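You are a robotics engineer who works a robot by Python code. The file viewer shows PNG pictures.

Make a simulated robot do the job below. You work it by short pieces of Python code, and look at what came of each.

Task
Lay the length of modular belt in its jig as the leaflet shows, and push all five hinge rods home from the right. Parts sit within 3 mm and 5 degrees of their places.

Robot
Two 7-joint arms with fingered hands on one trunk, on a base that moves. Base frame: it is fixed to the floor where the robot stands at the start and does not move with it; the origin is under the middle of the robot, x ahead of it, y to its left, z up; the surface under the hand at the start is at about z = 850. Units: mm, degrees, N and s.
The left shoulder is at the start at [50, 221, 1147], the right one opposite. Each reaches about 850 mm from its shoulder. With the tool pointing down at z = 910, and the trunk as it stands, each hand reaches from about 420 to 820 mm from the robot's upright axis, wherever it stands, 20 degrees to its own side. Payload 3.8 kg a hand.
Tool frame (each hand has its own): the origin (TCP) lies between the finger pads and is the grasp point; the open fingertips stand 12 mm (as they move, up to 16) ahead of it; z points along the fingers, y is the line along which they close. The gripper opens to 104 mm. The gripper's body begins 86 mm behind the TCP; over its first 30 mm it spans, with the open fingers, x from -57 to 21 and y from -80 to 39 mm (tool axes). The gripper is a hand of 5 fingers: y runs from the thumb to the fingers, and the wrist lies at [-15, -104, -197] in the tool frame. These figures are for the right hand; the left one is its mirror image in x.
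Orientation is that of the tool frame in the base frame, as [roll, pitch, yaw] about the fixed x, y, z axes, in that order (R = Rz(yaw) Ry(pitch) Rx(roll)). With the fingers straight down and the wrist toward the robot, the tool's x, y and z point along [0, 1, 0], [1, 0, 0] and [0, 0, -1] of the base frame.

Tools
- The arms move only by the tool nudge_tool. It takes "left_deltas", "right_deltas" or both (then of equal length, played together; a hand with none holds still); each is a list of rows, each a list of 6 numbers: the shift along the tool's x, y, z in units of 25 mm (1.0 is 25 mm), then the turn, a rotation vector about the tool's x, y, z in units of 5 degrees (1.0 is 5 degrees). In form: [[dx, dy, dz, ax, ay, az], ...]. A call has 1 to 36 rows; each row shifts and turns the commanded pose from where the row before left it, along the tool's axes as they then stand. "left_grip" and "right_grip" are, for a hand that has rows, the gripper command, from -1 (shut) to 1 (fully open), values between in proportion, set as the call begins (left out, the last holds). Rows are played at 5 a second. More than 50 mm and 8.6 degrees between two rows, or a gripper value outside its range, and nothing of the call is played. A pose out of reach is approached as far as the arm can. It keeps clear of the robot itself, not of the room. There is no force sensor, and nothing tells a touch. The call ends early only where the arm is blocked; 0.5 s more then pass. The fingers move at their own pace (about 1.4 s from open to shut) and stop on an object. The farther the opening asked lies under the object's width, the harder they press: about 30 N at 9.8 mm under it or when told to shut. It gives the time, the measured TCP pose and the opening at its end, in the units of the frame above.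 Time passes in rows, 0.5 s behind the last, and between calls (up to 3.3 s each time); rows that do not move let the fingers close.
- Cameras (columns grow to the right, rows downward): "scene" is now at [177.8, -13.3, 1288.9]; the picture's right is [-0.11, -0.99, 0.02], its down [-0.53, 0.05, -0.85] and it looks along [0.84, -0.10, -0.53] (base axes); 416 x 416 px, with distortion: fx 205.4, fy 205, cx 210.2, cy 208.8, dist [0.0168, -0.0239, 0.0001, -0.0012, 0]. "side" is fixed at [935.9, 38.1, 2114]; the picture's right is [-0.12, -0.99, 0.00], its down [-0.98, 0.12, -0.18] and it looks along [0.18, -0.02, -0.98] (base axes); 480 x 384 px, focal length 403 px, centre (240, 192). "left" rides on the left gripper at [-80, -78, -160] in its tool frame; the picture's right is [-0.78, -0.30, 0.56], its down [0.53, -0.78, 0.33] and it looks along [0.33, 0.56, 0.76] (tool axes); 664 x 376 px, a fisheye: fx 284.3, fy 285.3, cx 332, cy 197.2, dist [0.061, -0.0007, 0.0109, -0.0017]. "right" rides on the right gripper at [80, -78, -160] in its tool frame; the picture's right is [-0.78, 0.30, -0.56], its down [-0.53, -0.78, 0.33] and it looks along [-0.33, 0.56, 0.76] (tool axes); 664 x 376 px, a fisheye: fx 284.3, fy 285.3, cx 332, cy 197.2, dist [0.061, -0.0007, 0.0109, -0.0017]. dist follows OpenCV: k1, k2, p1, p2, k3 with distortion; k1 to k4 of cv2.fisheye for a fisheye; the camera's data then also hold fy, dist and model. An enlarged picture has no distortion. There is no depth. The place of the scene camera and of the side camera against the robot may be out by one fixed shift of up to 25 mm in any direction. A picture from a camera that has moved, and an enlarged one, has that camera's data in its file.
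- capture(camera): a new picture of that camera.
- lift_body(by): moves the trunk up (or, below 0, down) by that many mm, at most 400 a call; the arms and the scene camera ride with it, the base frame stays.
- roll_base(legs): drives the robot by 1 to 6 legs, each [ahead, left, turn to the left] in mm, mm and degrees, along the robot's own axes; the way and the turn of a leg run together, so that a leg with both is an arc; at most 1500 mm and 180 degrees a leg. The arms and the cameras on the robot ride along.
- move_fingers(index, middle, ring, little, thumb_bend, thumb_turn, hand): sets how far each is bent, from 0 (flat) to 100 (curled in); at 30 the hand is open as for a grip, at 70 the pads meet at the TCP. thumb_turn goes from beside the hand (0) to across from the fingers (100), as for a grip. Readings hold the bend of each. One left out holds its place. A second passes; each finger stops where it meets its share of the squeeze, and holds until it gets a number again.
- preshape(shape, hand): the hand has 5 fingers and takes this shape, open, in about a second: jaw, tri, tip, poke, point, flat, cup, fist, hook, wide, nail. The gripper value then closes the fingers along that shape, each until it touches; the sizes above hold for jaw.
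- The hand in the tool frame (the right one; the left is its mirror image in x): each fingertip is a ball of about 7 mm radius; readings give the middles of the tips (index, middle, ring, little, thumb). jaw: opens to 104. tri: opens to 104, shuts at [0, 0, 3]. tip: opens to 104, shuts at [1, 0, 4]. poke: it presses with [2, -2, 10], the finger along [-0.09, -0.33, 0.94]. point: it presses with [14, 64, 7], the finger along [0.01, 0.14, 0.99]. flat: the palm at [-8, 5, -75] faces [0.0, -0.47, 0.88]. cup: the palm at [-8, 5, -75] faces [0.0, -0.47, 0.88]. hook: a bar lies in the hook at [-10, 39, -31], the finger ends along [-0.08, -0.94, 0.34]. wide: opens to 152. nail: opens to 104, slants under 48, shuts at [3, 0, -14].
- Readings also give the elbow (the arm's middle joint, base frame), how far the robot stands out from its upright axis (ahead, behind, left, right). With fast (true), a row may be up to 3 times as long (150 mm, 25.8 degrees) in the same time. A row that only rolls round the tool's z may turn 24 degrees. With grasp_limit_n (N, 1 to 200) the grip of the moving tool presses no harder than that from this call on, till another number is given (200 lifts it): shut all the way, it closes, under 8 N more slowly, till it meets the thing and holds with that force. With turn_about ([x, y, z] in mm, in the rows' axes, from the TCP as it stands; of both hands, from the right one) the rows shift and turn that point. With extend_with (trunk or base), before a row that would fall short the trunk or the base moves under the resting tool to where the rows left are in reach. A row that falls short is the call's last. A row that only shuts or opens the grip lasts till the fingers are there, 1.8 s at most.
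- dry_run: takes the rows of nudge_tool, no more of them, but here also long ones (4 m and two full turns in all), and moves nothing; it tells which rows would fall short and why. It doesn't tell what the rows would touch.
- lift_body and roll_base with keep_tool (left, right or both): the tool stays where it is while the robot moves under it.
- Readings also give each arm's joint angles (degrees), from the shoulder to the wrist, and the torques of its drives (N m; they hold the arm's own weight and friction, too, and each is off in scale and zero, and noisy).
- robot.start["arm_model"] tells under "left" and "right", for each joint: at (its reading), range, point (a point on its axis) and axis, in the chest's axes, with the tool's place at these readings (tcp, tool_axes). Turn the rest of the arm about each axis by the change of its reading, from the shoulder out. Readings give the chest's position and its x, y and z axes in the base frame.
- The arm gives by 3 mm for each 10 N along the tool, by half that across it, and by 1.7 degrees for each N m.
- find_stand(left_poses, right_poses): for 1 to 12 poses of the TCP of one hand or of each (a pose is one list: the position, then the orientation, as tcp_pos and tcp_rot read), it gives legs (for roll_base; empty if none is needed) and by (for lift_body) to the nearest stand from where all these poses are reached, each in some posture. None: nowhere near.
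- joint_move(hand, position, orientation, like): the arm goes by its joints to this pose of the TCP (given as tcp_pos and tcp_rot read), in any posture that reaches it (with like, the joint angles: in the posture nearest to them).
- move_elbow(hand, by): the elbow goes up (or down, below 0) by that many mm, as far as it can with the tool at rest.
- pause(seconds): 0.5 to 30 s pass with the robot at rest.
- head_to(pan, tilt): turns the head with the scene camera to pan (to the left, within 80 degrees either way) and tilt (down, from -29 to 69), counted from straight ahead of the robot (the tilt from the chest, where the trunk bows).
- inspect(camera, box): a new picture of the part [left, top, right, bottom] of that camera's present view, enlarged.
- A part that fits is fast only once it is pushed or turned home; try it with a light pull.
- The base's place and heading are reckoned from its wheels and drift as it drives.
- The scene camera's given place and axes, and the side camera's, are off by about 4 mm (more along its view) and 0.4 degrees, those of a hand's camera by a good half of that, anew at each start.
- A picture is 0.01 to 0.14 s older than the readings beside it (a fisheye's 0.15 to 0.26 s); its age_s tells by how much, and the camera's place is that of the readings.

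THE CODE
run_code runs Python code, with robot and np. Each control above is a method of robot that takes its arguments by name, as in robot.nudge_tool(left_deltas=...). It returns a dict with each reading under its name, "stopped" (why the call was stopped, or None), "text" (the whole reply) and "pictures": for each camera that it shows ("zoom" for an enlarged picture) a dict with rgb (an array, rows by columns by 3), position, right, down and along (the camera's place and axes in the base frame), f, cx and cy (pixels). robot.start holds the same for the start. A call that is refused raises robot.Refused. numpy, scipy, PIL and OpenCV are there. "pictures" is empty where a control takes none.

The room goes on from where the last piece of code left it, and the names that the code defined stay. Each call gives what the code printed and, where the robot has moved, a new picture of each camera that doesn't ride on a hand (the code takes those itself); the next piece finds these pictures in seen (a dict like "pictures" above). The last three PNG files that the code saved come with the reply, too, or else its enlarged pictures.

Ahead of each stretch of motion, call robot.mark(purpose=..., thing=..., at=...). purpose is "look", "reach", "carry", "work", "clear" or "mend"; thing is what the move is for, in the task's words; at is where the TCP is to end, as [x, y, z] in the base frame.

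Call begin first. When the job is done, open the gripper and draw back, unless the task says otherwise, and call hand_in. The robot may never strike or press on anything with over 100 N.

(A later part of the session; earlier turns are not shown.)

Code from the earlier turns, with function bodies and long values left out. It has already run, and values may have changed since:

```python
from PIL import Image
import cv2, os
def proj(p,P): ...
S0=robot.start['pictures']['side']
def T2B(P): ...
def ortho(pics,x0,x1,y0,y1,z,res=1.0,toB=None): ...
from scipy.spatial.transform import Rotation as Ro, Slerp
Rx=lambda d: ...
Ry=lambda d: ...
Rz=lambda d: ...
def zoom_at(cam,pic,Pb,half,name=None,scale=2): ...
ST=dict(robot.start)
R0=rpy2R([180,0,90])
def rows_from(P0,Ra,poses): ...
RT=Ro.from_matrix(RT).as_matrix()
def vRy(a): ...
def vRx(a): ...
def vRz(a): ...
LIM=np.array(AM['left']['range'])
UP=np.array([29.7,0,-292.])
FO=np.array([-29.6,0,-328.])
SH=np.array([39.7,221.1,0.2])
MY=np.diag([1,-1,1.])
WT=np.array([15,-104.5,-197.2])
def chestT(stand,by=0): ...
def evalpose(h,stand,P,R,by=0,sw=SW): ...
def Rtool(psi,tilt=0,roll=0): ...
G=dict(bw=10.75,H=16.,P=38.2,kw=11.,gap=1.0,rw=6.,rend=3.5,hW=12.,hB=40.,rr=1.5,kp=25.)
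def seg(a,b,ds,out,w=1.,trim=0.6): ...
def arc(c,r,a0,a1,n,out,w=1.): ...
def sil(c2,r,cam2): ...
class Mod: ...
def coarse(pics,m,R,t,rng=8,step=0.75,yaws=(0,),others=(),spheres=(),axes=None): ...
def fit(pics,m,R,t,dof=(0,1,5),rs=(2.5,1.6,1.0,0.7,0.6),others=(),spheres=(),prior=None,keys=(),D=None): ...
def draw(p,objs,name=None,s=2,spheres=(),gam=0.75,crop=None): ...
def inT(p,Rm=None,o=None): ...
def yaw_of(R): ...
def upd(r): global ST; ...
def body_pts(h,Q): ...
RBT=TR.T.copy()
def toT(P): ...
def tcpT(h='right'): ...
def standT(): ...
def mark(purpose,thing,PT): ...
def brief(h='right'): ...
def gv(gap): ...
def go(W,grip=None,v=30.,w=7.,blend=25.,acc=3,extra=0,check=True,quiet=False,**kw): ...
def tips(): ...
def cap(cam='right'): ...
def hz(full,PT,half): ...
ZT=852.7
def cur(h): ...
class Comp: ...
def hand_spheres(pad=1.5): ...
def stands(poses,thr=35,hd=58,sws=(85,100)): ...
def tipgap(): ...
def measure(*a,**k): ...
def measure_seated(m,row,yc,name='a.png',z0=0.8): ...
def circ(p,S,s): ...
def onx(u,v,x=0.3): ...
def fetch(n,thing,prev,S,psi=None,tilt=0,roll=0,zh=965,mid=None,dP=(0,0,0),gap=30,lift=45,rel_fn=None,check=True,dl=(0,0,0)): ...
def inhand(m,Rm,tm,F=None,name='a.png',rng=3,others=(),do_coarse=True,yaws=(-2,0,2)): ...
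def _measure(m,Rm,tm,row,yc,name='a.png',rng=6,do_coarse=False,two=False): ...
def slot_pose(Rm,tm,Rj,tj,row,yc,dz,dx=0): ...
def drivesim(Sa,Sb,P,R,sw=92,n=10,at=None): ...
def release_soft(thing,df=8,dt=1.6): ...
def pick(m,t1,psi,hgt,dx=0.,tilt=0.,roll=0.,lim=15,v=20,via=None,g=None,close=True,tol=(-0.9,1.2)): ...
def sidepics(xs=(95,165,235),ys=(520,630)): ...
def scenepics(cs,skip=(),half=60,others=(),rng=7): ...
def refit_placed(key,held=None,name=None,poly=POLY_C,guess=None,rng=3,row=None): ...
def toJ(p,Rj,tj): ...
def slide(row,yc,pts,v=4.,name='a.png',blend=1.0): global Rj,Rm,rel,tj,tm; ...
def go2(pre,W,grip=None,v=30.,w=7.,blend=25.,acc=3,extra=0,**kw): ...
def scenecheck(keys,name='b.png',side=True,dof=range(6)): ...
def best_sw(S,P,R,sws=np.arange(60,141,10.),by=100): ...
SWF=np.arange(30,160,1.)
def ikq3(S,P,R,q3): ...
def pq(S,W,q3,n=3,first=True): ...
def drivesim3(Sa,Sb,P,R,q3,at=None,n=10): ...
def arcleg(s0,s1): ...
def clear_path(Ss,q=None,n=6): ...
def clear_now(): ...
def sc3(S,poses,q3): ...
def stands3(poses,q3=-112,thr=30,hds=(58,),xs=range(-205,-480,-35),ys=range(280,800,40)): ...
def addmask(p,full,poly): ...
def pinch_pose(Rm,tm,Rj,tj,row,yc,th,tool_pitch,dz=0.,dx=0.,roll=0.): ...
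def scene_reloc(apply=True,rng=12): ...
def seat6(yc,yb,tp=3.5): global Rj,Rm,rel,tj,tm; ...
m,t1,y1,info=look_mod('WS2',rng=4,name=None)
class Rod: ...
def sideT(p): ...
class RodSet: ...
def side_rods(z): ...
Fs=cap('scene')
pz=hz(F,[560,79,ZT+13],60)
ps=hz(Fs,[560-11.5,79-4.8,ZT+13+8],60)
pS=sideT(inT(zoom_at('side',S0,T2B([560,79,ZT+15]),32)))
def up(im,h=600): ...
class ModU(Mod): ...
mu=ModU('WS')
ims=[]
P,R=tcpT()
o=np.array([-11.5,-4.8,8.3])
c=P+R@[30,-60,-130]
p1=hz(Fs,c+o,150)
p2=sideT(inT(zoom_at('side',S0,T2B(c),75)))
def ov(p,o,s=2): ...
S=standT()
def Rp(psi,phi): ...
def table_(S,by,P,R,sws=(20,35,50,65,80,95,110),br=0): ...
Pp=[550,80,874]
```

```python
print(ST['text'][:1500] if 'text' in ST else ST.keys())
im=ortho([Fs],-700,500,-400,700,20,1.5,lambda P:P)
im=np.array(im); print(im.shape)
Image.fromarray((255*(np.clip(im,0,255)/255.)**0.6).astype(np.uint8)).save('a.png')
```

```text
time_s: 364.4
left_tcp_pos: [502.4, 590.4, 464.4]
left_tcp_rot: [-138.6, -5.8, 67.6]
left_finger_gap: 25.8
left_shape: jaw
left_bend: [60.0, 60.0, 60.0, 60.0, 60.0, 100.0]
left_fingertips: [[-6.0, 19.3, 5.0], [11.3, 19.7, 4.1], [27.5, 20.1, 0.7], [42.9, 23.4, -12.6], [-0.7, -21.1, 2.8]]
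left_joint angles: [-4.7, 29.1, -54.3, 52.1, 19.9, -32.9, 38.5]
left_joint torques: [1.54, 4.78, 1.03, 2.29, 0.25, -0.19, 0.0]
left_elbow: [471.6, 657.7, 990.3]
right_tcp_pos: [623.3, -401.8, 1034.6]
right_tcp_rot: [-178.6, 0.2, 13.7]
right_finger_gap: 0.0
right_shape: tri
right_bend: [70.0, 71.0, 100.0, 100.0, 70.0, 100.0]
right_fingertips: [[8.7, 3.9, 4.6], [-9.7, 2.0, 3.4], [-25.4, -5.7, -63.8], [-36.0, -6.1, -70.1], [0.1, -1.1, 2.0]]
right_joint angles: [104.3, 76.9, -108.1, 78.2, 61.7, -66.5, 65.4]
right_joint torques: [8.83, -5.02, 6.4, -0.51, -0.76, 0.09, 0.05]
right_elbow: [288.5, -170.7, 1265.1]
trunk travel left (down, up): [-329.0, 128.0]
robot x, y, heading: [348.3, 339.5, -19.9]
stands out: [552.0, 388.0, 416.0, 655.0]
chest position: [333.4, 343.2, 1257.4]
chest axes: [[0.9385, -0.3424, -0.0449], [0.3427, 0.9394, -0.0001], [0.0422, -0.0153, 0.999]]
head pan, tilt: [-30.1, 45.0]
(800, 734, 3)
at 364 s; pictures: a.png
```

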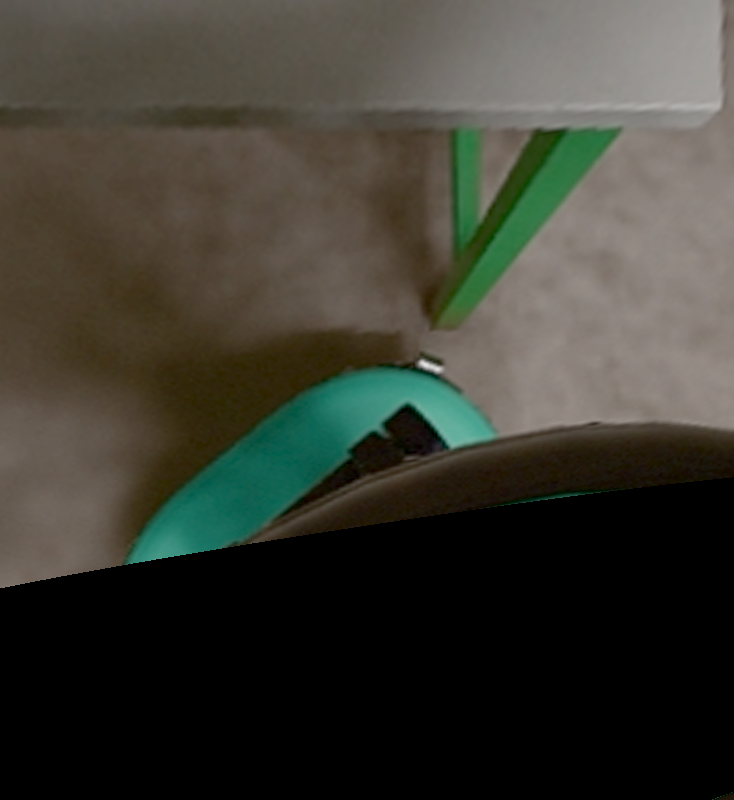

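```python
BY=100
def ikq3(S,P,R,q3,by=None):
    e=evalpose('right',S,np.array(P,float),R,BY if by is None else by,SWF)
    if e is None: return None
    k=np.where((e['br']==0))[0]; i=k[np.abs(e['Q'][k,2]-q3).argmin()]
    return dict(q=e['Q'][i],sw=e['sw'][i],jm=e['jm'][i],dl=e['dl'][i],dw=e['dw'][i],E=e['E'][i],ds=e['ds'][i])
print(SWF[[0,-1]])
S=standT(); Rg=Rp(61.8,47); Pg=np.array([550,80,871.5])-Rg@[0,0,4]
for by in (0,):
  BY=by
  for q3 in (-108,-70):
    print('by',by,'q3',q3)
    W=[((425,45,934),Rtool(-17)),(Pg+[-25,13,50],Rg),(Pg,Rg),(Pg+[-25,13,60],Rg),((400,130,960),Rp(30,0)),((240,190,925),Rp(0,-60)),((240,190,885),Rp(0,-66)),((240,130,930),Rp(0,-60)),((240,165,950),Rtool(90)),((240,165,880),Rtool(90))]
    pq(S,W,q3,n=2)
BY=100
```

```text
[ 30. 159.]
by 0 q3 -108
   [425.  45. 934.]  -17 [ 114.   84. -110.   87.   58.  -68.   66.] sw 89 jm 37 leaf 538 wall 162 E [  57. -134. 1153.]
   [474.  70. 929.]   19 [ 107.   80. -108.   84.   47.  -50.   34.] sw 93 jm 39 leaf 522 wall 127 E [  69. -118. 1150.]
   [522.  94. 924.]   62 [ 102.   76. -108.   74.   57.  -26.  -15.] sw 97 jm 39 leaf 575 wall 99 E [  81. -100. 1145.]
   [535.  88. 899.]   62 [  98.   73. -108.   68.   59.  -21.  -16.] sw 100 jm 39 leaf 583 wall 87 E [  88.  -88. 1137.]
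   [547.  81. 874.]   62 [  93.   70. -108.   61.   64.  -16.  -20.] sw 103 jm 39 leaf 590 wall 74 E [  95.  -72. 1128.]
   [535.  88. 904.]   62 [  98.   73. -107.   68.   60.  -22.  -17.] sw 99 jm 40 leaf 582 wall 87 E [  87.  -89. 1138.]
   [522.  94. 934.]   62 [ 103.   76. -108.   75.   58.  -27.  -16.] sw 96 jm 39 leaf 573 wall 99 E [  80. -102. 1147.]
   [461. 112. 947.]   44 [ 112.   80. -110.   83.   70.  -43.   -1.] sw 91 jm 37 leaf 534 wall 133 E [  69. -118. 1157.]
   [400. 130. 960.]   30 [ 114.   84. -106.   88.   82.  -54.   16.] sw 86 jm 41 leaf 520 wall 173 E [  56. -135. 1155.]
   [320. 160. 942.]   17 [ -1.  50.  31. 109.  64. -67.  30.] sw 42 jm 35 leaf 558 wall 255 E [ -25. -131.  970.]
   [240. 190. 925.]   -0 [-25.  34.  36. 126.  67. -42.  50.] sw 44 jm 18 leaf 550 wall 347 E [-140. -154.  940.]
   [240. 190. 905.]    0 [-30.  38.  34. 123.  72. -32.  47.] sw 51 jm 21 leaf 552 wall 347 E [-141. -171.  958.]
   [240. 190. 885.]   -0 [-35.  43.  31. 119.  82. -20.  42.] sw 60 jm 25 leaf 554 wall 347 E [-131. -188.  982.]
   [240. 160. 908.]    0 [-33.  35.  39. 122.  81. -34.  39.] sw 51 jm 22 leaf 582 wall 347 E [-156. -174.  960.]
   [240. 130. 930.]   -0 [-29.  30.  47. 123.  80. -47.  37.] sw 43 jm 21 leaf 610 wall 347 E [-166. -157.  941.]
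   [240. 148. 940.]   52 [ -7.  42.  41. 110.  89. -76.  -9.] sw 36 jm 34 leaf 561 wall 312 E [ -62. -132.  945.]
   [240. 165. 950.]   90 [  8.  65.  19. 105.  93. -85. -41.] sw 54 jm 30 leaf 503 wall 324 E [  20. -139. 1030.]
   [240. 165. 915.]   90 [  2.  65.  18. 105.  93. -80. -43.] sw 58 jm 35 leaf 503 wall 324 E [  12. -146. 1029.]
   [240. 165. 880.]   90 [ -4.  69.  15. 104.  96. -71. -46.] sw 66 jm 40 leaf 504 wall 324 E [   9. -156. 1044.]
by 0 q3 -70
   [425.  45. 934.]  -17 [ 78.  84. -71.  87.  55. -71.  65.] sw 84 jm 44 leaf 538 wall 162 E [  56. -135. 1136.]
   [474.  70. 929.]   19 [ 74.  80. -70.  84.  44. -53.  30.] sw 85 jm 60 leaf 522 wall 127 E [  67. -120. 1124.]
   [522.  94. 924.]   62 [ 71.  76. -69.  74.  54. -31. -23.] sw 85 jm 70 leaf 569 wall 99 E [  76. -104. 1111.]
   [535.  88. 899.]   62 [ 70.  73. -70.  68.  56. -27. -26.] sw 86 jm 66 leaf 576 wall 87 E [  81.  -93. 1102.]
   [547.  81. 874.]   62 [ 67.  69. -69.  61.  60. -24. -31.] sw 86 jm 59 leaf 583 wall 74 E [  86.  -79. 1090.]
   [535.  88. 904.]   62 [ 71.  73. -70.  68.  56. -28. -26.] sw 86 jm 66 leaf 576 wall 87 E [  81.  -94. 1105.]
   [522.  94. 934.]   62 [ 74.  76. -71.  75.  55. -32. -23.] sw 85 jm 69 leaf 568 wall 99 E [  76. -105. 1116.]
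   [461. 112. 947.]   44 [ 80.  80. -72.  83.  66. -48.  -4.] sw 83 jm 61 leaf 534 wall 133 E [  68. -119. 1131.]
   [400. 130. 960.]   30 [ 84.  84. -73.  88.  79. -57.  15.] sw 82 jm 56 leaf 520 wall 173 E [  56. -135. 1141.]
   [320. 160. 942.]   17 [ -1.  50.  31. 109.  64. -67.  30.] sw 42 jm 35 leaf 558 wall 255 E [ -25. -131.  970.]
   [240. 190. 925.]   -0 [-25.  34.  36. 126.  67. -42.  50.] sw 44 jm 18 leaf 550 wall 347 E [-140. -154.  940.]
   [240. 190. 905.]    0 [-30.  38.  34. 123.  72. -32.  47.] sw 51 jm 21 leaf 552 wall 347 E [-141. -171.  958.]
   [240. 190. 885.]   -0 [-35.  43.  31. 119.  82. -20.  42.] sw 60 jm 25 leaf 554 wall 347 E [-131. -188.  982.]
   [240. 160. 908.]    0 [-33.  35.  39. 122.  81. -34.  39.] sw 51 jm 22 leaf 582 wall 347 E [-156. -174.  960.]
   [240. 130. 930.]   -0 [-29.  30.  47. 123.  80. -47.  37.] sw 43 jm 21 leaf 610 wall 347 E [-166. -157.  941.]
   [240. 148. 940.]   52 [ -7.  42.  41. 110.  89. -76.  -9.] sw 36 jm 34 leaf 561 wall 312 E [ -62. -132.  945.]
   [240. 165. 950.]   90 [  8.  65.  19. 105.  93. -85. -41.] sw 54 jm 30 leaf 503 wall 324 E [  20. -139. 1030.]
   [240. 165. 915.]   90 [  2.  65.  18. 105.  93. -80. -43.] sw 58 jm 35 leaf 503 wall 324 E [  12. -146. 1029.]
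   [240. 165. 880.]   90 [ -4.  69.  15. 104.  96. -71. -46.] sw 66 jm 40 leaf 504 wall 324 E [   9. -156. 1044.]
at 364 s; pictures: none, as the robot has not moved
```

```python
def armlow(S,q,by):
    pts,rad,E,W=body_pts('right',q[None]); cp,cr=chestT(S,by); X=pts[0]@cr.T+cp
    return X,rad
def obst(X,rad):
    "clearance to table, rack, jig+belt"
    def box(lo,hi): return (np.linalg.norm(np.maximum(0,np.maximum(np.array(lo)-X,X-np.array(hi))),axis=1)-rad).min()
    return box((0,8,820),(600,1200,853)),box((325,98,853),(492,318,887)),box((35,465,853),(295,690,946))
for by in (100,0):
  for spot in ((200,230),(240,300),(420,470),(480,500),(400,420)):
    for pr in (-20,0,20,40,60):
        Rr=Rp(pr,-66); e=ikq3(S,[*spot,884],Rr,-108,by)
        if e is None or abs(e['q'][2]+108)>14: continue
        o=obst(*armlow(S,e['q'],by))
        s=[]
        for pk in (pr-90,pr+90):
            e2=ikq3(S,[*spot,880],Rtool(pk),-108,by); s.append(None if e2 is None else e2['q'].round(0).astype(int).tolist())
        print(by,spot,pr,e['q'].round(0).astype(int).tolist(),'sw',e['sw'],'clr',np.round(o),'| picks',s)
```

```text
100 (200, 230) -20 [54, 77, -108, 115, -43, -59, -156] sw 113.0 clr [  4. 114. 256.] | picks [[85, 40, -108, 72, 93, -103, -178], [80, 80, -106, 107, 80, -27, -2]]
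100 (200, 230) 0 [59, 82, -111, 107, -71, -37, -136] sw 120.0 clr [  4.  89. 272.] | picks [[84, 42, -107, 81, 81, -103, 170], [82, 77, -107, 98, 113, -33, -48]]
100 (200, 230) 20 [59, 80, -107, 94, -123, -31, -91] sw 121.0 clr [  4.  61. 268.] | picks [[84, 46, -108, 91, 69, -101, 158], [83, 71, -108, 89, 128, -46, -76]]
100 (200, 230) 40 [63, 72, -108, 76, -158, -47, -62] sw 121.0 clr [  4.  38. 253.] | picks [[84, 51, -108, 100, 57, -96, 145], [84, 64, -108, 79, 133, -61, -95]]
100 (200, 230) 60 [65, 58, -108, 52, -173, -71, -54] sw 121.0 clr [  4.  14. 233.] | picks [[83, 57, -108, 108, 46, -90, 130], [84, 57, -109, 70, 133, -74, -111]]
100 (240, 300) -20 [62, 65, -109, 106, -33, -57, -160] sw 107.0 clr [  4.  75. 186.] | picks [[82, 18, -108, 36, 93, -105, 167], [84, 65, -108, 92, 87, -27, -3]]
100 (240, 300) 0 [64, 70, -109, 98, -60, -33, -142] sw 113.0 clr [  4.  49. 202.] | picks [[84, 24, -108, 53, 83, -102, 159], [84, 61, -108, 83, 119, -35, -49]]
100 (240, 300) 20 [66, 68, -109, 84, -121, -27, -88] sw 116.0 clr [  4.  21. 198.] | picks [[84, 30, -108, 67, 72, -99, 149], [84, 55, -107, 71, 134, -49, -78]]
100 (240, 300) 40 [67, 59, -109, 62, -158, -47, -56] sw 118.0 clr [  4.  -2. 183.] | picks [[85, 36, -108, 79, 62, -94, 138], [84, 47, -108, 58, 139, -65, -98]]
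100 (420, 470) -20 [68, 19, -108, 28, -25, -21, -150] sw 110.0 clr [ 4. 21. 57.] | picks [None, None]
100 (400, 420) -20 [69, 36, -108, 54, -24, -31, -155] sw 109.0 clr [  4. -12.  79.] | picks [None, None]
100 (400, 420) 0 [68, 34, -108, 38, -102, -18, -84] sw 113.0 clr [  4. -18. 102.] | picks [None, None]
0 (200, 230) 60 [85, 78, -108, 79, 176, -64, -41] sw 107.0 clr [  4.  14. 233.] | picks [[102, 65, -107, 122, 55, -100, 126], [104, 67, -109, 86, 131, -81, -100]]
0 (240, 300) -20 [80, 81, -110, 126, -21, -57, -174] sw 100.0 clr [  4.  75. 186.] | picks [[101, 32, -108, 62, 99, -113, 178], [105, 75, -110, 106, 88, -40, 1]]
0 (240, 300) 0 [73, 87, -100, 119, -40, -26, -164] sw 102.0 clr [  4.  49. 202.] | picks [[102, 35, -108, 73, 89, -112, 165], [103, 72, -107, 97, 111, -45, -36]]
0 (240, 300) 20 [85, 85, -110, 105, -135, -15, -75] sw 104.0 clr [  4.  21. 198.] | picks [[103, 39, -108, 84, 79, -108, 152], [103, 66, -108, 87, 127, -56, -64]]
0 (240, 300) 40 [85, 77, -107, 87, -174, -38, -40] sw 105.0 clr [  4.  -2. 183.] | picks [[104, 44, -108, 95, 69, -103, 139], [102, 58, -108, 76, 134, -70, -86]]
0 (240, 300) 60 [85, 63, -107, 63, 179, -65, -38] sw 107.0 clr [  4. -18. 163.] | picks [[103, 51, -108, 104, 59, -96, 124], [101, 50, -108, 65, 136, -83, -104]]
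0 (420, 470) -20 [88, 40, -108, 68, -2, -35, -176] sw 105.0 clr [ 4. 21. 57.] | picks [None, None]
0 (420, 470) 0 [86, 42, -107, 57, -57, -8, -130] sw 106.0 clr [ 4.  3. 81.] | picks [None, None]
0 (480, 500) -20 [85, 24, -108, 34, 2, -18, -178] sw 108.0 clr [  4. -11.  60.] | picks [None, None]
0 (400, 420) -20 [88, 51, -109, 82, -6, -38, -175] sw 104.0 clr [  4. -12.  79.] | picks [None, [97, 29, -108, 31, 129, -49, -41]]
0 (400, 420) 0 [87, 54, -108, 72, -48, -11, -142] sw 105.0 clr [  4. -18. 102.] | picks [None, None]
0 (400, 420) 20 [85, 46, -108, 47, -161, -29, -34] sw 108.0 clr [  4. -18. 123.] | picks [None, None]
at 364 s; pictures: none, as the robot has not moved
```

```python
KP=[('corner',Pg,Rg),('r6R',(260,502,922),Rtool(0,4)),('r6Rhov',(266,502,960),Rtool(0,4)),('rod5',(476,163,882),Rtool(0)),('rod1',(341,163,882),Rtool(0)),('insA1',(88,310,906),Rtool(0)),('insB1',(88,450,906),Rtool(0)),('insA5',(240,310,906),Rtool(0)),('insB5',(240,450,906),Rtool(0))]
for by in (0,100):
  for q3 in (-40,-10,20):
    print('by',by,'q3',q3)
    for n,P_,R_ in KP:
        e=ikq3(S,P_,R_,q3,by); print('   ',n,None if e is None else (e['q'].round(0).astype(int).tolist(),'sw %.0f jm %.0f leaf %.0f ds %.0f'%(e['sw'],e['jm'],e['dl'],e['ds']),np.round(obst(*armlow(S,e['q'],by)))))
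```

```text
by 0 q3 -40
    corner ([50, 64, -39, 61, 54, -30, -40], 'sw 70 jm 59 leaf 578 ds 256', array([ 44.,  12., 337.]))
    r6R ([69, 10, -40, 66, 11, -99, 64], 'sw 41 jm 16 leaf 116 ds 144', array([101., 165.,  21.]))
    r6Rhov ([74, 10, -40, 65, 13, -101, 62], 'sw 42 jm 14 leaf 123 ds 149', array([123., 188.,  59.]))
    rod5 ([60, 56, -40, 65, 41, -67, 41], 'sw 61 jm 48 leaf 450 ds 241', array([ 72.,  38., 236.]))
    rod1 ([43, 78, -40, 106, 46, -72, 68], 'sw 81 jm 38 leaf 435 ds 281', array([ 72.,  42., 216.]))
    insA1 ([38, 39, -40, 136, 15, -124, 83], 'sw 51 jm -9 leaf 358 ds 111', array([ 27., 218., 122.]))
    insB1 ([43, 6, -40, 108, -11, -121, 67], 'sw 30 jm -6 leaf 246 ds 80', array([ -2., 238.,   7.]))
    insA5 ([49, 50, -40, 113, 28, -102, 74], 'sw 60 jm 13 leaf 300 ds 220', array([ 86.,  92., 120.]))
    insB5 ([58, 19, -40, 87, 9, -104, 67], 'sw 43 jm 11 leaf 170 ds 148', array([ 60., 128.,   7.]))
by 0 q3 -10
    corner ([40, 53, -10, 61, 44, -39, -54], 'sw 46 jm 59 leaf 573 ds 232', array([ 44.,  12., 335.]))
    r6R ([65, 5, -31, 66, 1, -99, 58], 'sw 30 jm 16 leaf 116 ds 131', array([ 86., 165.,  21.]))
    r6Rhov ([70, 5, -30, 65, 2, -102, 56], 'sw 30 jm 13 leaf 123 ds 137', array([107., 188.,  59.]))
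    rod5 ([50, 42, -10, 65, 22, -74, 29], 'sw 34 jm 41 leaf 450 ds 210', array([ 72.,  38., 236.]))
    rod1 ([22, 64, -10, 106, 36, -81, 57], 'sw 62 jm 34 leaf 435 ds 259', array([ 72.,  42., 216.]))
    insA1 ([25, 22, -28, 136, -8, -125, 61], 'sw 30 jm -10 leaf 358 ds 102', array([-25., 218., 122.]))
    insB1 ([43, 6, -40, 108, -11, -121, 67], 'sw 30 jm -6 leaf 246 ds 80', array([ -2., 238.,   7.]))
    insA5 ([34, 26, -15, 113, 3, -108, 51], 'sw 30 jm 7 leaf 300 ds 138', array([ -4.,  92., 120.]))
    insB5 ([53, 12, -30, 87, -3, -104, 58], 'sw 30 jm 11 leaf 170 ds 122', array([ 35., 128.,   7.]))
by 0 q3 20
    corner ([39, 44, 4, 61, 36, -44, -63], 'sw 30 jm 59 leaf 571 ds 211', array([ 44.,  12., 335.]))
    r6R ([65, 5, -31, 66, 1, -99, 58], 'sw 30 jm 16 leaf 116 ds 131', array([ 86., 165.,  21.]))
    r6Rhov ([70, 5, -30, 65, 2, -102, 56], 'sw 30 jm 13 leaf 123 ds 137', array([107., 188.,  59.]))
    rod5 ([50, 40, -7, 65, 19, -75, 27], 'sw 30 jm 40 leaf 450 ds 204', array([ 72.,  38., 236.]))
    rod1 ([22, 37, 8, 106, 16, -92, 35], 'sw 30 jm 23 leaf 435 ds 180', array([ 16.,  42., 216.]))
    insA1 ([25, 22, -28, 136, -8, -125, 61], 'sw 30 jm -10 leaf 358 ds 102', array([-25., 218., 122.]))
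    insB1 ([43, 6, -40, 108, -11, -121, 67], 'sw 30 jm -6 leaf 246 ds 80', array([ -2., 238.,   7.]))
    insA5 ([34, 26, -15, 113, 3, -108, 51], 'sw 30 jm 7 leaf 300 ds 138', array([ -4.,  92., 120.]))
    insB5 ([53, 12, -30, 87, -3, -104, 58], 'sw 30 jm 11 leaf 170 ds 122', array([ 35., 128.,   7.]))
by 100 q3 -40
    corner ([52, 45, -40, 28, 71, -17, -73], 'sw 63 jm 26 leaf 571 ds 208', array([ 44.,  12., 337.]))
    r6R ([60, 4, -40, 48, 6, -82, 65], 'sw 37 jm 27 leaf 116 ds 118', array([114., 165.,  21.]))
    r6Rhov ([64, 5, -40, 50, 8, -85, 64], 'sw 38 jm 28 leaf 123 ds 126', array([152., 188.,  59.]))
    rod5 ([54, 43, -40, 43, 35, -52, 37], 'sw 59 jm 41 leaf 450 ds 206', array([ 72.,  38., 236.]))
    rod1 ([30, 64, -39, 92, 33, -64, 67], 'sw 77 jm 51 leaf 435 ds 254', array([ 72.,  42., 216.]))
    insA1 ([19, 35, -40, 124, 1, -106, 80], 'sw 43 jm 9 leaf 358 ds 106', array([ 96., 218., 122.]))
    insB1 ([33, 9, -44, 96, -9, -105, 75], 'sw 30 jm 10 leaf 246 ds 59', array([ 93., 238.,   7.]))
    insA5 ([35, 42, -40, 101, 16, -89, 74], 'sw 56 jm 26 leaf 300 ds 189', array([ 96.,  92., 120.]))
    insB5 ([47, 14, -40, 72, 2, -88, 68], 'sw 38 jm 27 leaf 170 ds 112', array([ 96., 128.,   7.]))
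by 100 q3 -10
    corner ([48, 38, -10, 28, 52, -23, -81], 'sw 35 jm 26 leaf 572 ds 196', array([ 44.,  12., 341.]))
    r6R ([59, 2, -34, 48, 0, -82, 63], 'sw 30 jm 25 leaf 116 ds 112', array([114., 165.,  21.]))
    r6Rhov ([61, 2, -33, 50, 1, -86, 61], 'sw 30 jm 25 leaf 123 ds 119', array([152., 188.,  59.]))
    rod5 ([48, 33, -10, 43, 14, -57, 26], 'sw 30 jm 41 leaf 450 ds 181', array([ 72.,  38., 236.]))
    rod1 ([16, 46, -10, 92, 20, -72, 50], 'sw 51 jm 43 leaf 435 ds 207', array([ 72.,  42., 216.]))
    insA1 ([11, 25, -31, 124, -9, -105, 69], 'sw 30 jm 10 leaf 358 ds 87', array([ 82., 218., 122.]))
    insB1 ([33, 9, -44, 96, -9, -105, 75], 'sw 30 jm 10 leaf 246 ds 59', array([ 93., 238.,   7.]))
    insA5 ([23, 24, -18, 101, -2, -91, 55], 'sw 30 jm 24 leaf 300 ds 114', array([ 86.,  92., 120.]))
    insB5 ([44, 10, -33, 72, -5, -88, 64], 'sw 30 jm 27 leaf 170 ds 96', array([ 96., 128.,   7.]))
by 100 q3 20
    corner ([48, 37, -5, 28, 49, -24, -83], 'sw 30 jm 26 leaf 572 ds 193', array([ 44.,  12., 342.]))
    r6R ([59, 2, -34, 48, 0, -82, 63], 'sw 30 jm 25 leaf 116 ds 112', array([114., 165.,  21.]))
    r6Rhov ([61, 2, -33, 50, 1, -86, 61], 'sw 30 jm 25 leaf 123 ds 119', array([152., 188.,  59.]))
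    rod5 ([48, 33, -10, 43, 14, -57, 26], 'sw 30 jm 41 leaf 450 ds 181', array([ 72.,  38., 236.]))
    rod1 ([15, 31, 4, 92, 9, -76, 36], 'sw 30 jm 39 leaf 435 ds 150', array([ 72.,  42., 216.]))
    insA1 ([11, 25, -31, 124, -9, -105, 69], 'sw 30 jm 10 leaf 358 ds 87', array([ 82., 218., 122.]))
    insB1 ([33, 9, -44, 96, -9, -105, 75], 'sw 30 jm 10 leaf 246 ds 59', array([ 93., 238.,   7.]))
    insA5 ([23, 24, -18, 101, -2, -91, 55], 'sw 30 jm 24 leaf 300 ds 114', array([ 86.,  92., 120.]))
    insB5 ([44, 10, -33, 72, -5, -88, 64], 'sw 30 jm 27 leaf 170 ds 96', array([ 96., 128.,   7.]))
at 364 s; pictures: none, as the robot has not moved
```

```python
pl=robot.capture(camera='left')['pictures']['left']
im=(255*(pl['rgb']/255.)**0.6).astype(np.uint8)
x,y,hd=ST['robot x, y, heading']
Image.fromarray(up(im,900)).save('a.png')
Pl,Rl=cur('left'); print(Rz(-hd)@(Pl-[x,y,0]), Rz(-hd)@Rl, Rz(-hd)@(np.array(pl['position'])-[x,y,0]))
print(robot.start['text'][:1800])
```

```text
[ 59.5  288.37 464.4 ] [[ 0.04  0.75 -0.66]
 [ 0.99  0.03  0.1 ]
 [ 0.1  -0.66 -0.75]] [103.2 188.8 628.8]
time_s: 0.0
left_tcp_pos: [478.5, 226.3, 1091.7]
left_tcp_rot: [-180.0, 0.0, 90.0]
left_finger_gap: 103.4
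left_shape: jaw
left_bend: [30.0, 30.0, 30.0, 30.0, 30.0, 97.0]
left_fingertips: [[-5.6, 58.3, 2.3], [10.8, 60.0, 3.8], [28.2, 60.1, -0.2], [43.2, 57.1, -18.6], [0.4, -58.6, 1.6]]
left_joint angles: [67.6, 51.5, -27.5, 121.9, 59.3, -108.0, 43.7]
left_joint torques: [12.8, 3.54, 6.01, 0.99, -0.2, 0.51, -0.08]
left_elbow: [230.7, 437.4, 1074.7]
right_tcp_pos: [549.8, -211.7, 1064.8]
right_tcp_rot: [180.0, 0.0, 90.0]
right_finger_gap: 103.4
right_shape: jaw
right_bend: [30.0, 30.0, 30.0, 30.0, 30.0, 97.0]
right_fingertips: [[6.3, 58.4, 2.8], [-11.0, 58.8, 4.0], [-27.9, 58.4, 0.4], [-42.9, 57.0, -19.1], [0.0, -59.4, 2.1]]
right_joint angles: [75.4, 48.3, -42.1, 108.4, -124.6, 97.3, -138.4]
right_joint torques: [10.88, -0.08, 5.83, 1.17, -0.61, -0.6, 0.04]
right_elbow: [252.2, -424.7, 1084.6]
trunk travel left (down, up): [-225.0, 231.0]
robot x, y, heading: [-1.3, 0.9, -0.2]
stands out: [626.0, 316.0, 521.0, 506.0]
chest position: [12.4, -0.7, 1152.4]
chest axes: [[0.99, 0.0, -0.1411], [0.0, 1.0, 0.0], [0.1411, 0.0, 0.99]]
head pan, tilt: [-6.6, 23.9]
at 364 s; pictures: a.png
```

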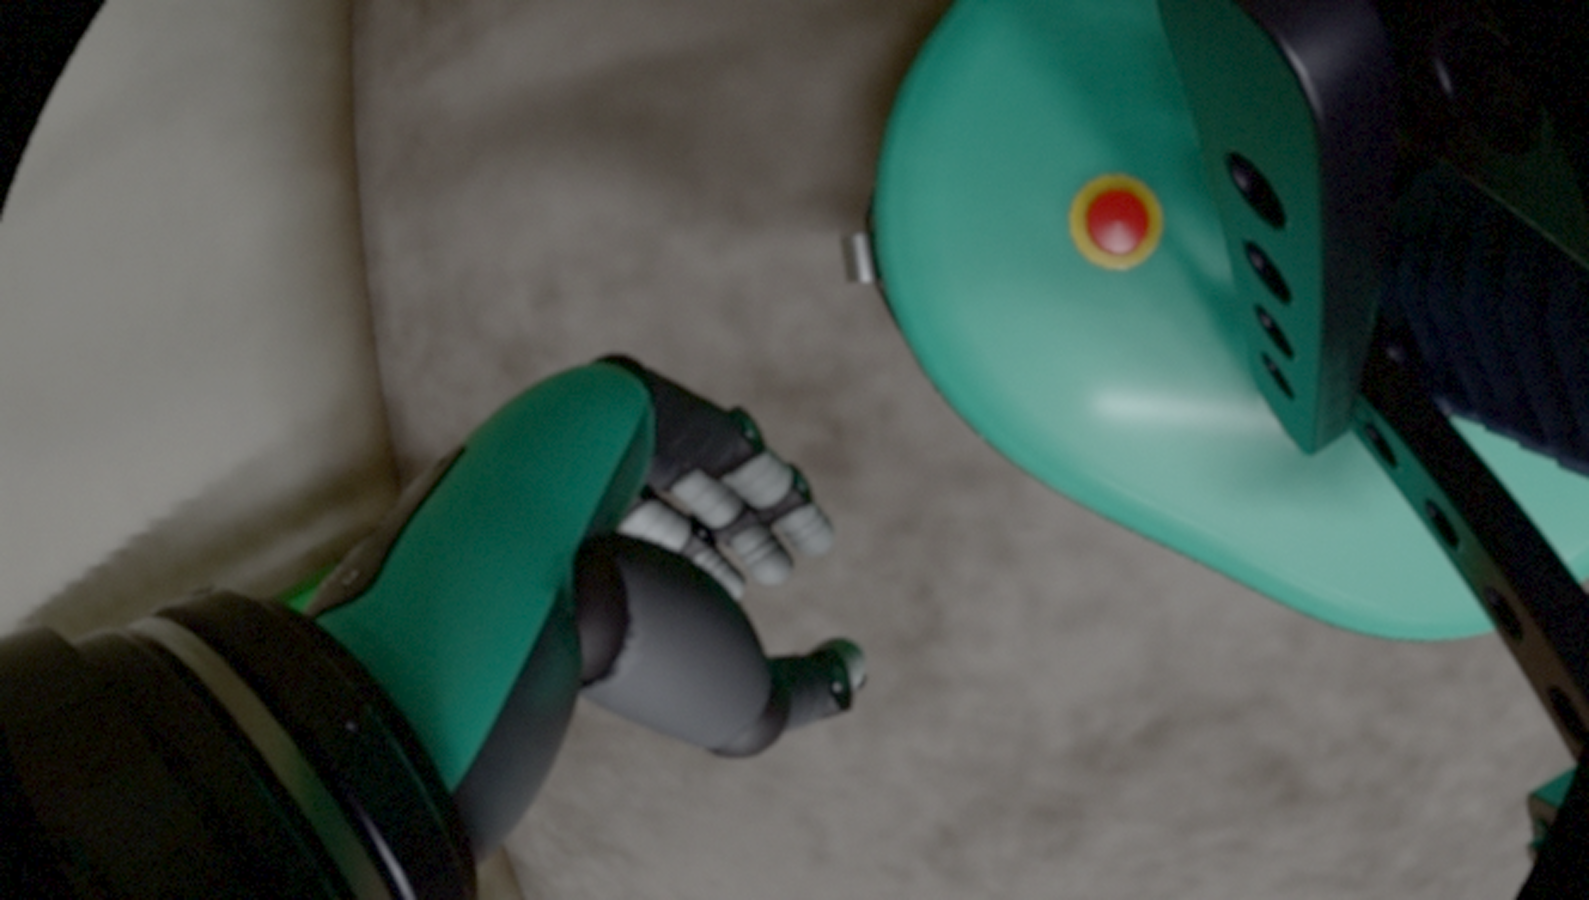

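```python
TU=np.array([554.9,76.6,ZT+26.3]); YU=-28.2
Rg=Rp(YU+90,50); Pin=TU+Rz(YU)@[-6,0,-7.5]; Pg=Pin-Rg@[1,0,4]
mark('mend','short white belt module (lies upside down)',Pg)
r=upd(robot.preshape(shape='tip',hand='right')); print(r['right_fingertips'],r['right_bend'],r['right_finger_gap'])
r=upd(robot.lift_body(by=-100)); print(r.get('stopped')); BY=0; brief(); print(ST['left_tcp_pos'],ST['chest position'])
```

```text
[[2.9, 54.3, 4.6], [-8.5, -4.7, -45.3], [-25.2, -6.7, -58.9], [-35.8, -8.7, -63.7], [0.0, -51.0, 4.3]] [34.0, 93.0, 97.0, 98.0, 32.0, 98.0] 94.2
None
t 367.4 tcpT [425.8  45.6 934.2] ypr [-17.4   1.6  -0.3] gap 92.8 q [64.2, 81.5, -54.3, 84.9, 54.0, -73.9, 62.1] elbT [  61. -130. 1126.]
[502.3, 590.7, 364.9] [357.6, 335.1, 1156.5]
at 368 s; pictures: scene, side
```

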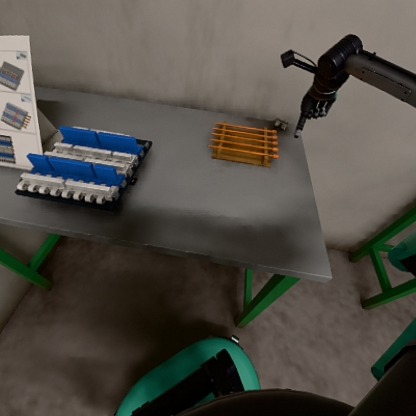

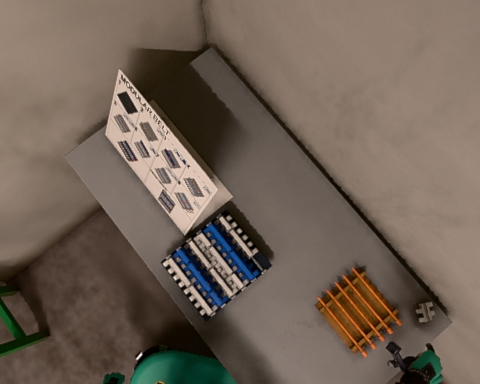

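```python
def lookU(t0,R0_,name='a.png',dof=(0,1,2,5),half=45,rng=5,mod=None,sph=None,prior=None):
    mod=mod or mu; F=cap(); p=hz(F,t0+R0_@[0,0,10],half); sph=tip_spheres() if sph is None else sph
    R,t=coarse([p],mod,R0_,t0,rng=rng,step=.7,yaws=(-1.5,0,1.5),spheres=sph,axes=np.array([p['right'],p['down']]))
    R,t,info=fit([p],mod,R,t,dof=dof,rs=(2.5,1.8,1.2,.8,.6),spheres=sph,prior=prior)
    if name: Image.fromarray(np.hstack([up(draw(p,[(mod,R,t)],None,1.6,spheres=sph),640),up((255*(F['rgb']/255.)**0.7).astype(np.uint8),640)])).save(name)
    return R,t,info,p
def tip_spheres(pad=1.5):
    P,R=tcpT(); ft=np.array(ST['right_fingertips']); S_=[]
    def chain(pts):
        for (a,ra),(b,rb) in zip(pts[:-1],pts[1:]):
            for f in np.linspace(0,1,4,endpoint=False): S_.append((np.array(a)*(1-f)+np.array(b)*f,ra*(1-f)+rb*f+pad))
    d=ft[4][1]+11; chain([(ft[4],8.5),((0,-18+d*.9,-14),11),((0,-33+d*.5,-47),13),((0,-36,-75),19),((-5,-40,-105),30)])
    d=ft[0][1]-11; x=ft[0][0]; chain([(ft[0],7),((x+1,28+d*.8,-8),9.5),((x+2,47+d*.4,-30),10),((x+4,32,-75),12)])
    for x,z in ((-9,-30),(-25,-33),(-39,-38)): chain([((x,-6,z-22),8),((x,6,z-6),10),((x,30,z),10),((x,28,-75),12)])
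    S_+=[(np.array(c,float),r) for c,r in (((-15,0,-95),42),((-15,-30,-115),42),((-15,-55,-135),44),((-15,-80,-165),44),((-15,-104,-197),60))]
    return [(R@c+P,r) for c,r in S_]
R1,t1,info,p=lookU(TU,Rz(YU)@Ry(180)); print(t1.round(2),round(yaw_of(R1@Ry(180)),2),info)
def dry(W,v=30,w=7,blend=25):
    P0,Ra=tcpT(); L=[(P0,Ra)]+[(np.array(p,float),r) for p,r in W]; ps=[]
    for (Pa,Ra_),(Pb,Rb) in zip(L[:-1],L[1:]):
        n=int(max(1,np.ceil(np.degrees(Ro.from_matrix(Ra_.T@Rb).magnitude())/15))); sl=Slerp([0,1],Ro.from_matrix([Ra_,Rb]))
        ps+=[(Pa+(Pb-Pa)*f,sl(f).as_matrix()) for f in np.linspace(0,1,n+1)[1:]]
    r=robot.dry_run(right_deltas=rows_from(P0,Ra,ps)); print(len(ps),r['text'][:600]); return r
Wt=[(Pg+[-20,11,45],Rg),(Pg,Rg),(Pg+[-20,11,60],Rg),((380,150,965),Rp(30,0)),((225,250,930),Rp(5,-60)),((225,260,884),Rp(5,-64))]
r=dry(Wt); print([k for k in r.keys()])
```

```text
[554.43  76.5  877.19] -28.35 {'n': 227, 'used': 227, 'med': 0.077, 'inl': 0.82}
19 every row is in reach
right fingertips at the last pose, as now bent (base frame): [[739.0, -165.0, 883.0], [663.0, -143.0, 895.0], [649.0, -149.0, 885.0], [640.0, -155.0, 878.0], [669.0, -69.0, 882.0]]
['stopped', 'text', 'every row is in reach', 'right fingertips at the last pose, as now bent (base frame)', 'pictures']
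at 373 s; pictures: scene, side, a.png
```

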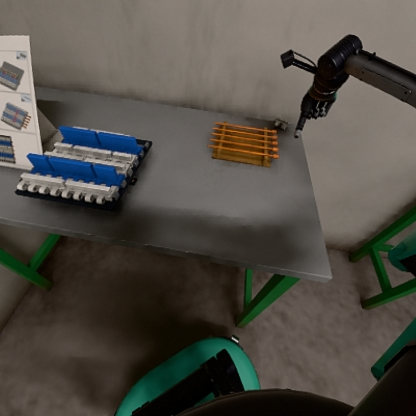

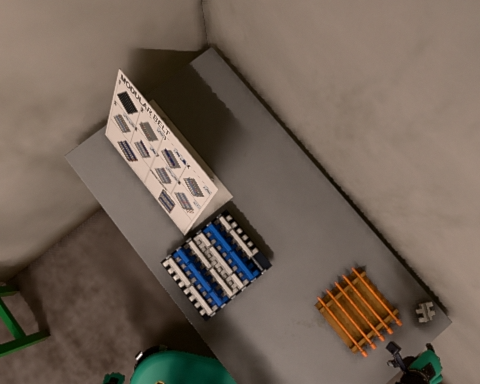

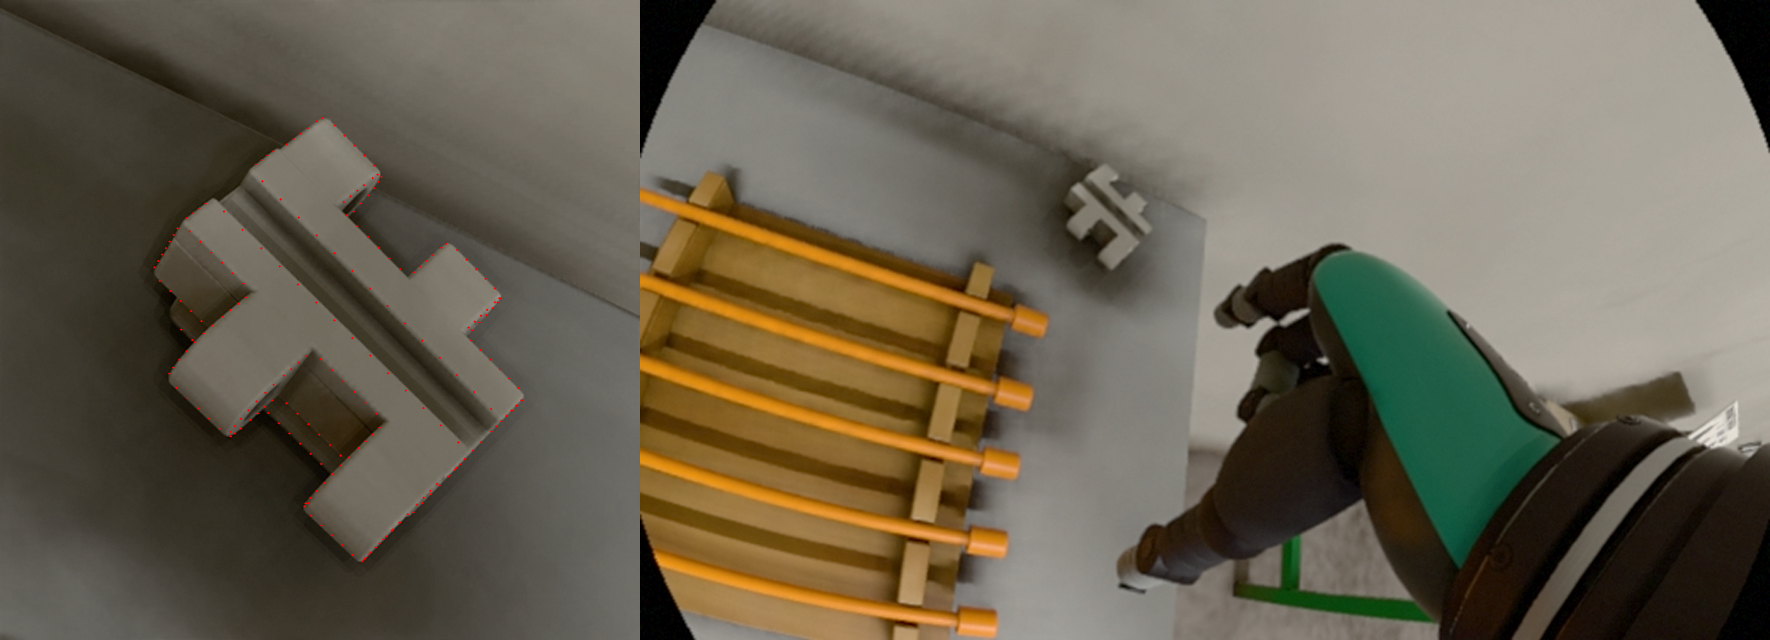

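```python
def fkq(q,S_=None,by=None):
    Q=q[None]; Rs=vRy(-Q[:,0])@vRx(Q[:,1])@vRz(Q[:,2]); Re=Rs@vRy(-Q[:,3]); R5=Re@vRz(Q[:,4]); R7=R5@vRy(-Q[:,5])@vRz(Q[:,6])@RT
    E=SH+Rs@UP; W=E+Re@FO; P=W-R7@WT
    cp=toT(ST['chest position']); cr=RBT@np.array(ST['chest axes']).T
    return cr@(P[0]@MY)+cp, cr@MY@R7[0]@np.diag([-1.,1,1]), cr@(E[0]@MY)+cp
q0=np.array(ST['right_joint angles']); Pk,Rk,Ek=fkq(q0); P,R=tcpT(); print(Pk-P,np.degrees(Ro.from_matrix(Rk@R.T).as_rotvec()))
def simq(q,W,n=12,show=True):
    q=q.copy(); Pa,Ra,_=fkq(q); log=[]
    for Pb,Rb in W:
        Pb=np.array(Pb,float); sl=Slerp([0,1],Ro.from_matrix([Ra,Rb]))
        for f in np.linspace(0,1,n+1)[1:]:
            Pt,Rt=Pa+(Pb-Pa)*f,sl(f).as_matrix(); qo=q.copy()
            for it in range(8):
                P_,R_,E_=fkq(q); e=np.r_[Pt-P_,200*Ro.from_matrix(Rt@R_.T).as_rotvec()]
                if np.linalg.norm(e)<0.2: break
                J=np.stack([np.r_[(a:=fkq(q+0.05*np.eye(7)[i]))[0]-P_,200*Ro.from_matrix(a[1]@R_.T).as_rotvec()]/0.05 for i in range(7)],1)
                q+=J.T@np.linalg.solve(J@J.T+0.01*np.eye(6),e)
            log.append((q.copy(),np.abs(q-qo).max(),E_))
        if show: print('  ',Pb.round(0),q.round(0),'E',E_.round(0),'max step %.0f'%max(l[1] for l in log[-n:]),'min|q6| %.0f'%min(abs(l[0][5]) for l in log[-n:]),'max q2 %.0f'%max(l[0][1] for l in log[-n:]))
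        Pa,Ra=Pb,Rb
    return q
W2=Wt+[((230,205,925),Rp(5,-58)),((225,240,945),Rtool(95)),((225,240,880),Rtool(95)),((225,240,960),Rtool(95))]
print('as is'); simq(q0,W2)
e=evalpose('right',standT(),P,R,0,np.array([55.])); ql=e['Q'][e['br']==0][0]; print('low',ql.round(0),e['E'][0]); simq(ql,W2)
```

```text
[-0.31 -1.34  3.06] [-0.03 -0.24 -0.04]
as is
   [527.  92. 920.] [ 66.  74. -65.  73.  47. -30. -20.] E [  75. -103. 1106.] max step 11 min|q6| 30 max q2 80
   [547.  81. 875.] [ 64.  69. -67.  62.  50. -22. -24.] E [  83.  -81. 1088.] max step 1 min|q6| 22 max q2 74
   [527.  92. 935.] [ 67.  75. -64.  74.  49. -31. -22.] E [  75. -105. 1111.] max step 1 min|q6| 23 max q2 75
   [380. 150. 965.] [ 70.  83. -58.  93.  75. -59.  21.] E [  55. -137. 1138.] max step 4 min|q6| 35 max q2 83
   [225. 250. 930.] [ 101.  103. -119.  126.    6.  -11.  142.] E [ -20. -201. 1134.] max step 23 min|q6| 10 max q2 103
   [225. 260. 884.] [ 140.  107. -162.  119.  -20.   -8.  160.] E [ -22. -193. 1080.] max step 4 min|q6| 8 max q2 107
   [230. 205. 925.] [  86.  108. -105.  125.   -0.   -4.  149.] E [ -42. -214. 1157.] max step 5 min|q6| 4 max q2 108
   [225. 240. 945.] [ 48.  79. -36. 104. -75.  67. 141.] E [  58. -129. 1110.] max step 12 min|q6| 1 max q2 107
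   [225. 240. 880.] [ 42.  78. -39. 102. -77.  59. 137.] E [  55. -128. 1097.] max step 1 min|q6| 59 max q2 79
   [225. 240. 960.] [ 49.  79. -35. 104. -75.  69. 142.] E [  59. -128. 1111.] max step 1 min|q6| 59 max q2 79
low [ 32.  66.  -5.  85.  37. -86.  51.] [  56.9  -105.38 1047.9 ]
   [527.  92. 920.] [ 42.  67. -29.  73.  43. -37. -32.] E [  67.  -96. 1060.] max step 11 min|q6| 37 max q2 67
   [547.  81. 875.] [ 45.  61. -31.  62.  46. -30. -39.] E [  72.  -74. 1043.] max step 1 min|q6| 30 max q2 66
   [527.  92. 935.] [ 44.  68. -29.  74.  44. -38. -33.] E [  68.  -97. 1065.] max step 1 min|q6| 31 max q2 68
   [380. 150. 965.] [ 36.  75. -16.  93.  66. -68.  17.] E [  55. -127. 1090.] max step 5 min|q6| 42 max q2 75
   [225. 250. 930.] [  95.  102. -113.  126.   -0.  -11.  150.] E [ -17. -200. 1141.] max step 22 min|q6| 8 max q2 108
   [225. 260. 884.] [ 137.  104. -159.  119.  -33.   -9.  176.] E [ -15. -191. 1092.] max step 4 min|q6| 9 max q2 104
   [230. 205. 925.] [  83.  108. -103.  125.  -10.   -4.  159.] E [ -40. -213. 1161.] max step 5 min|q6| 4 max q2 108
   [225. 240. 945.] [ 62.  81. -53. 104. -72.  63. 140.] E [  59. -131. 1126.] max step 9 min|q6| 1 max q2 107
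   [225. 240. 880.] [ 57.  80. -57. 102. -73.  55. 135.] E [  59. -129. 1114.] max step 1 min|q6| 55 max q2 81
   [225. 240. 960.] [ 64.  81. -52. 104. -71.  65. 141.] E [  59. -130. 1128.] max step 1 min|q6| 56 max q2 81
at 373 s; pictures: none, as the robot has not moved
```

```python
TU=np.array([554.5,76.5,ZT+26.0]); YU=-28.3
Rg=Rp(YU+90,50); Pin=TU+Rz(YU)@[-6,0,-7.5]; Pg=Pin-Rg@[1,0,4.3]
Ppre=Pg-Rg@[0,0,30]+[0,0,18]
go([(Ppre,Rg)],grip=gv(68),v=25,w=8,acc=3,extra=2)
print(ST['right_fingertips'])
R1,t1,info,p=lookU(TU,Rz(YU)@Ry(180)); print(t1.round(2),round(yaw_of(R1@Ry(180)),2),info)
P,R=tcpT(); print('cam bottom',(P+R@[83,-84,-168]).round(0)-[0,0,22])
```

```text
t 378.3 tcpT [527.6  90.3 910.9] ypr [ 61.8   0.  -50.2] gap 70.8 q [63.6, 74.1, -63.0, 73.3, 45.5, -29.2, -18.7] elbT [  77. -103. 1104.]
[[-0.4, 41.3, 3.7], [-8.9, -4.4, -47.1], [-25.6, -7.1, -54.9], [-36.7, -8.3, -62.8], [0.7, -42.1, 3.3]]
[554.39  75.84 875.92] -27.72 {'n': 242, 'used': 238, 'med': 0.118, 'inl': 0.82}
cam bottom [327. 102. 933.]
at 378 s; pictures: scene, side, a.png
```

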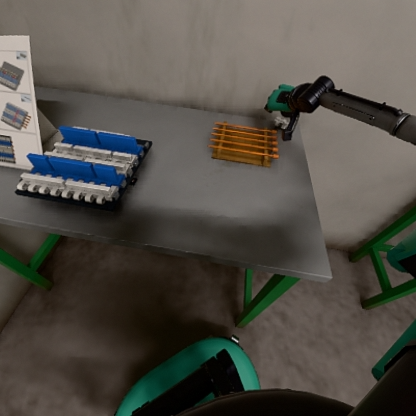

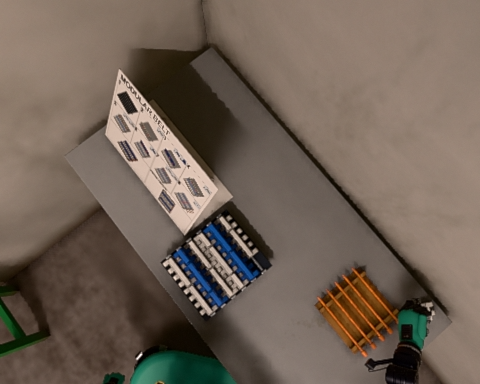

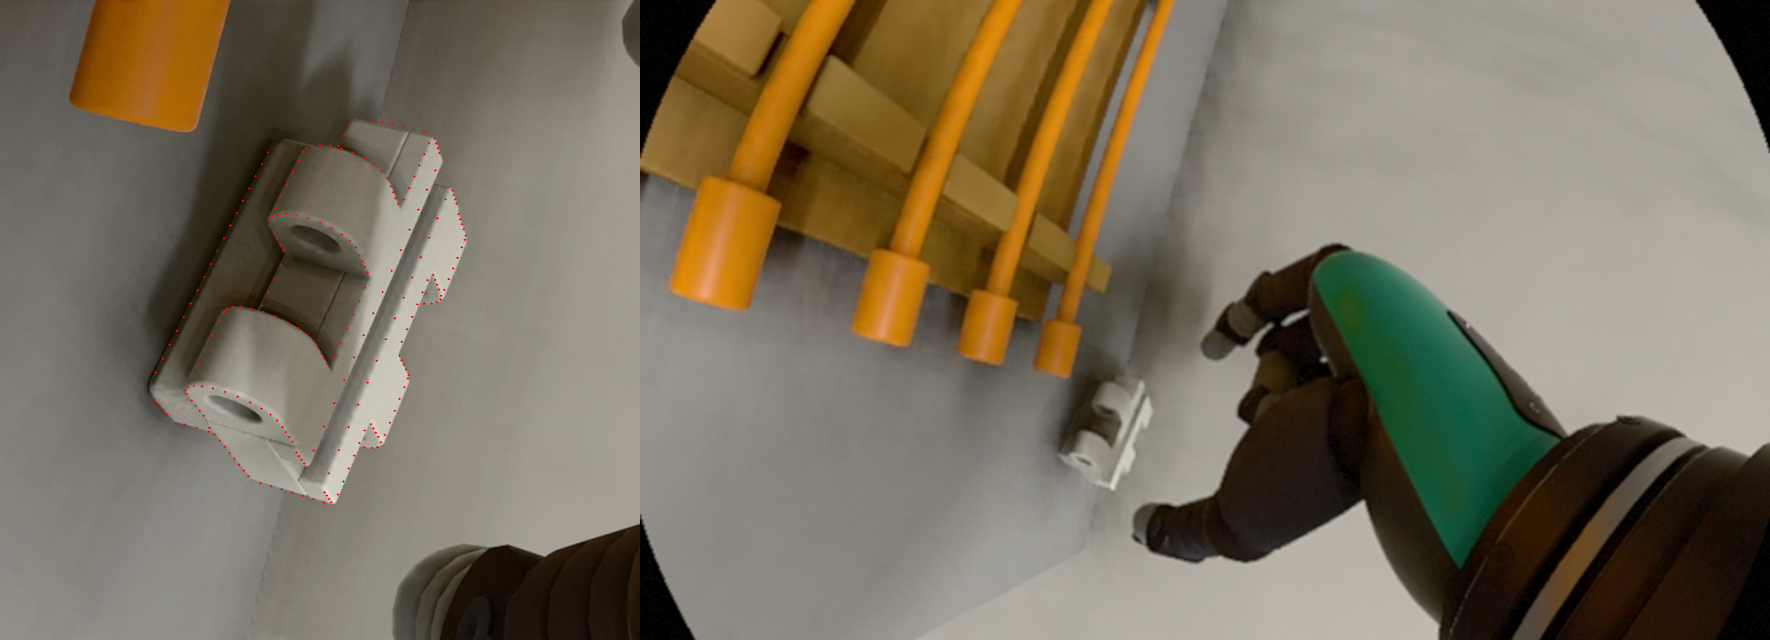

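```python
TU=np.array([554.3,76.0,876.8]); YU=-28.0
Rg=Rp(YU+90,50); Pin=TU+Rz(YU)@[-6,0,-7.3]; Pg=Pin-Rg@[0.3,-0.3,3.6]
go([(Pg-Rg@[0,0,10]+[0,0,3],Rg),(Pg,Rg)],grip=gv(60),v=12,blend=6,acc=2,extra=3)
print(ST['right_fingertips'])
R1,t1,info,p=lookU(TU,Rz(YU)@Ry(180),rng=3); print(t1.round(2),round(yaw_of(R1@Ry(180)),2),info)
print('tips in module frame',((tips()[[0,4]]-t1)@R1).round(1))
P,R=tcpT(); print('cam bottom',(P+R@[83,-84,-168]).round(0)-[0,0,22])
```

```text
t 380.2 tcpT [546.   80.2 873. ] ypr [ 61.9   0.  -50.1] gap 59.8 q [62.2, 69.0, -64.2, 63.0, 48.2, -22.8, -23.4] elbT [  83.  -84. 1085.]
[[0.6, 36.2, 4.0], [-8.9, -4.4, -47.1], [-25.6, -7.1, -54.9], [-35.7, -7.5, -61.0], [-0.2, -37.6, 2.9]]
[553.58  75.76 877.93] -28.59 {'n': 224, 'used': 216, 'med': 0.14, 'inl': 0.81}
tips in module frame [[  6.4  36.5   8. ]
 [  6.2 -37.3   6.6]]
cam bottom [346.  92. 895.]
at 380 s; pictures: scene, side, a.png
```

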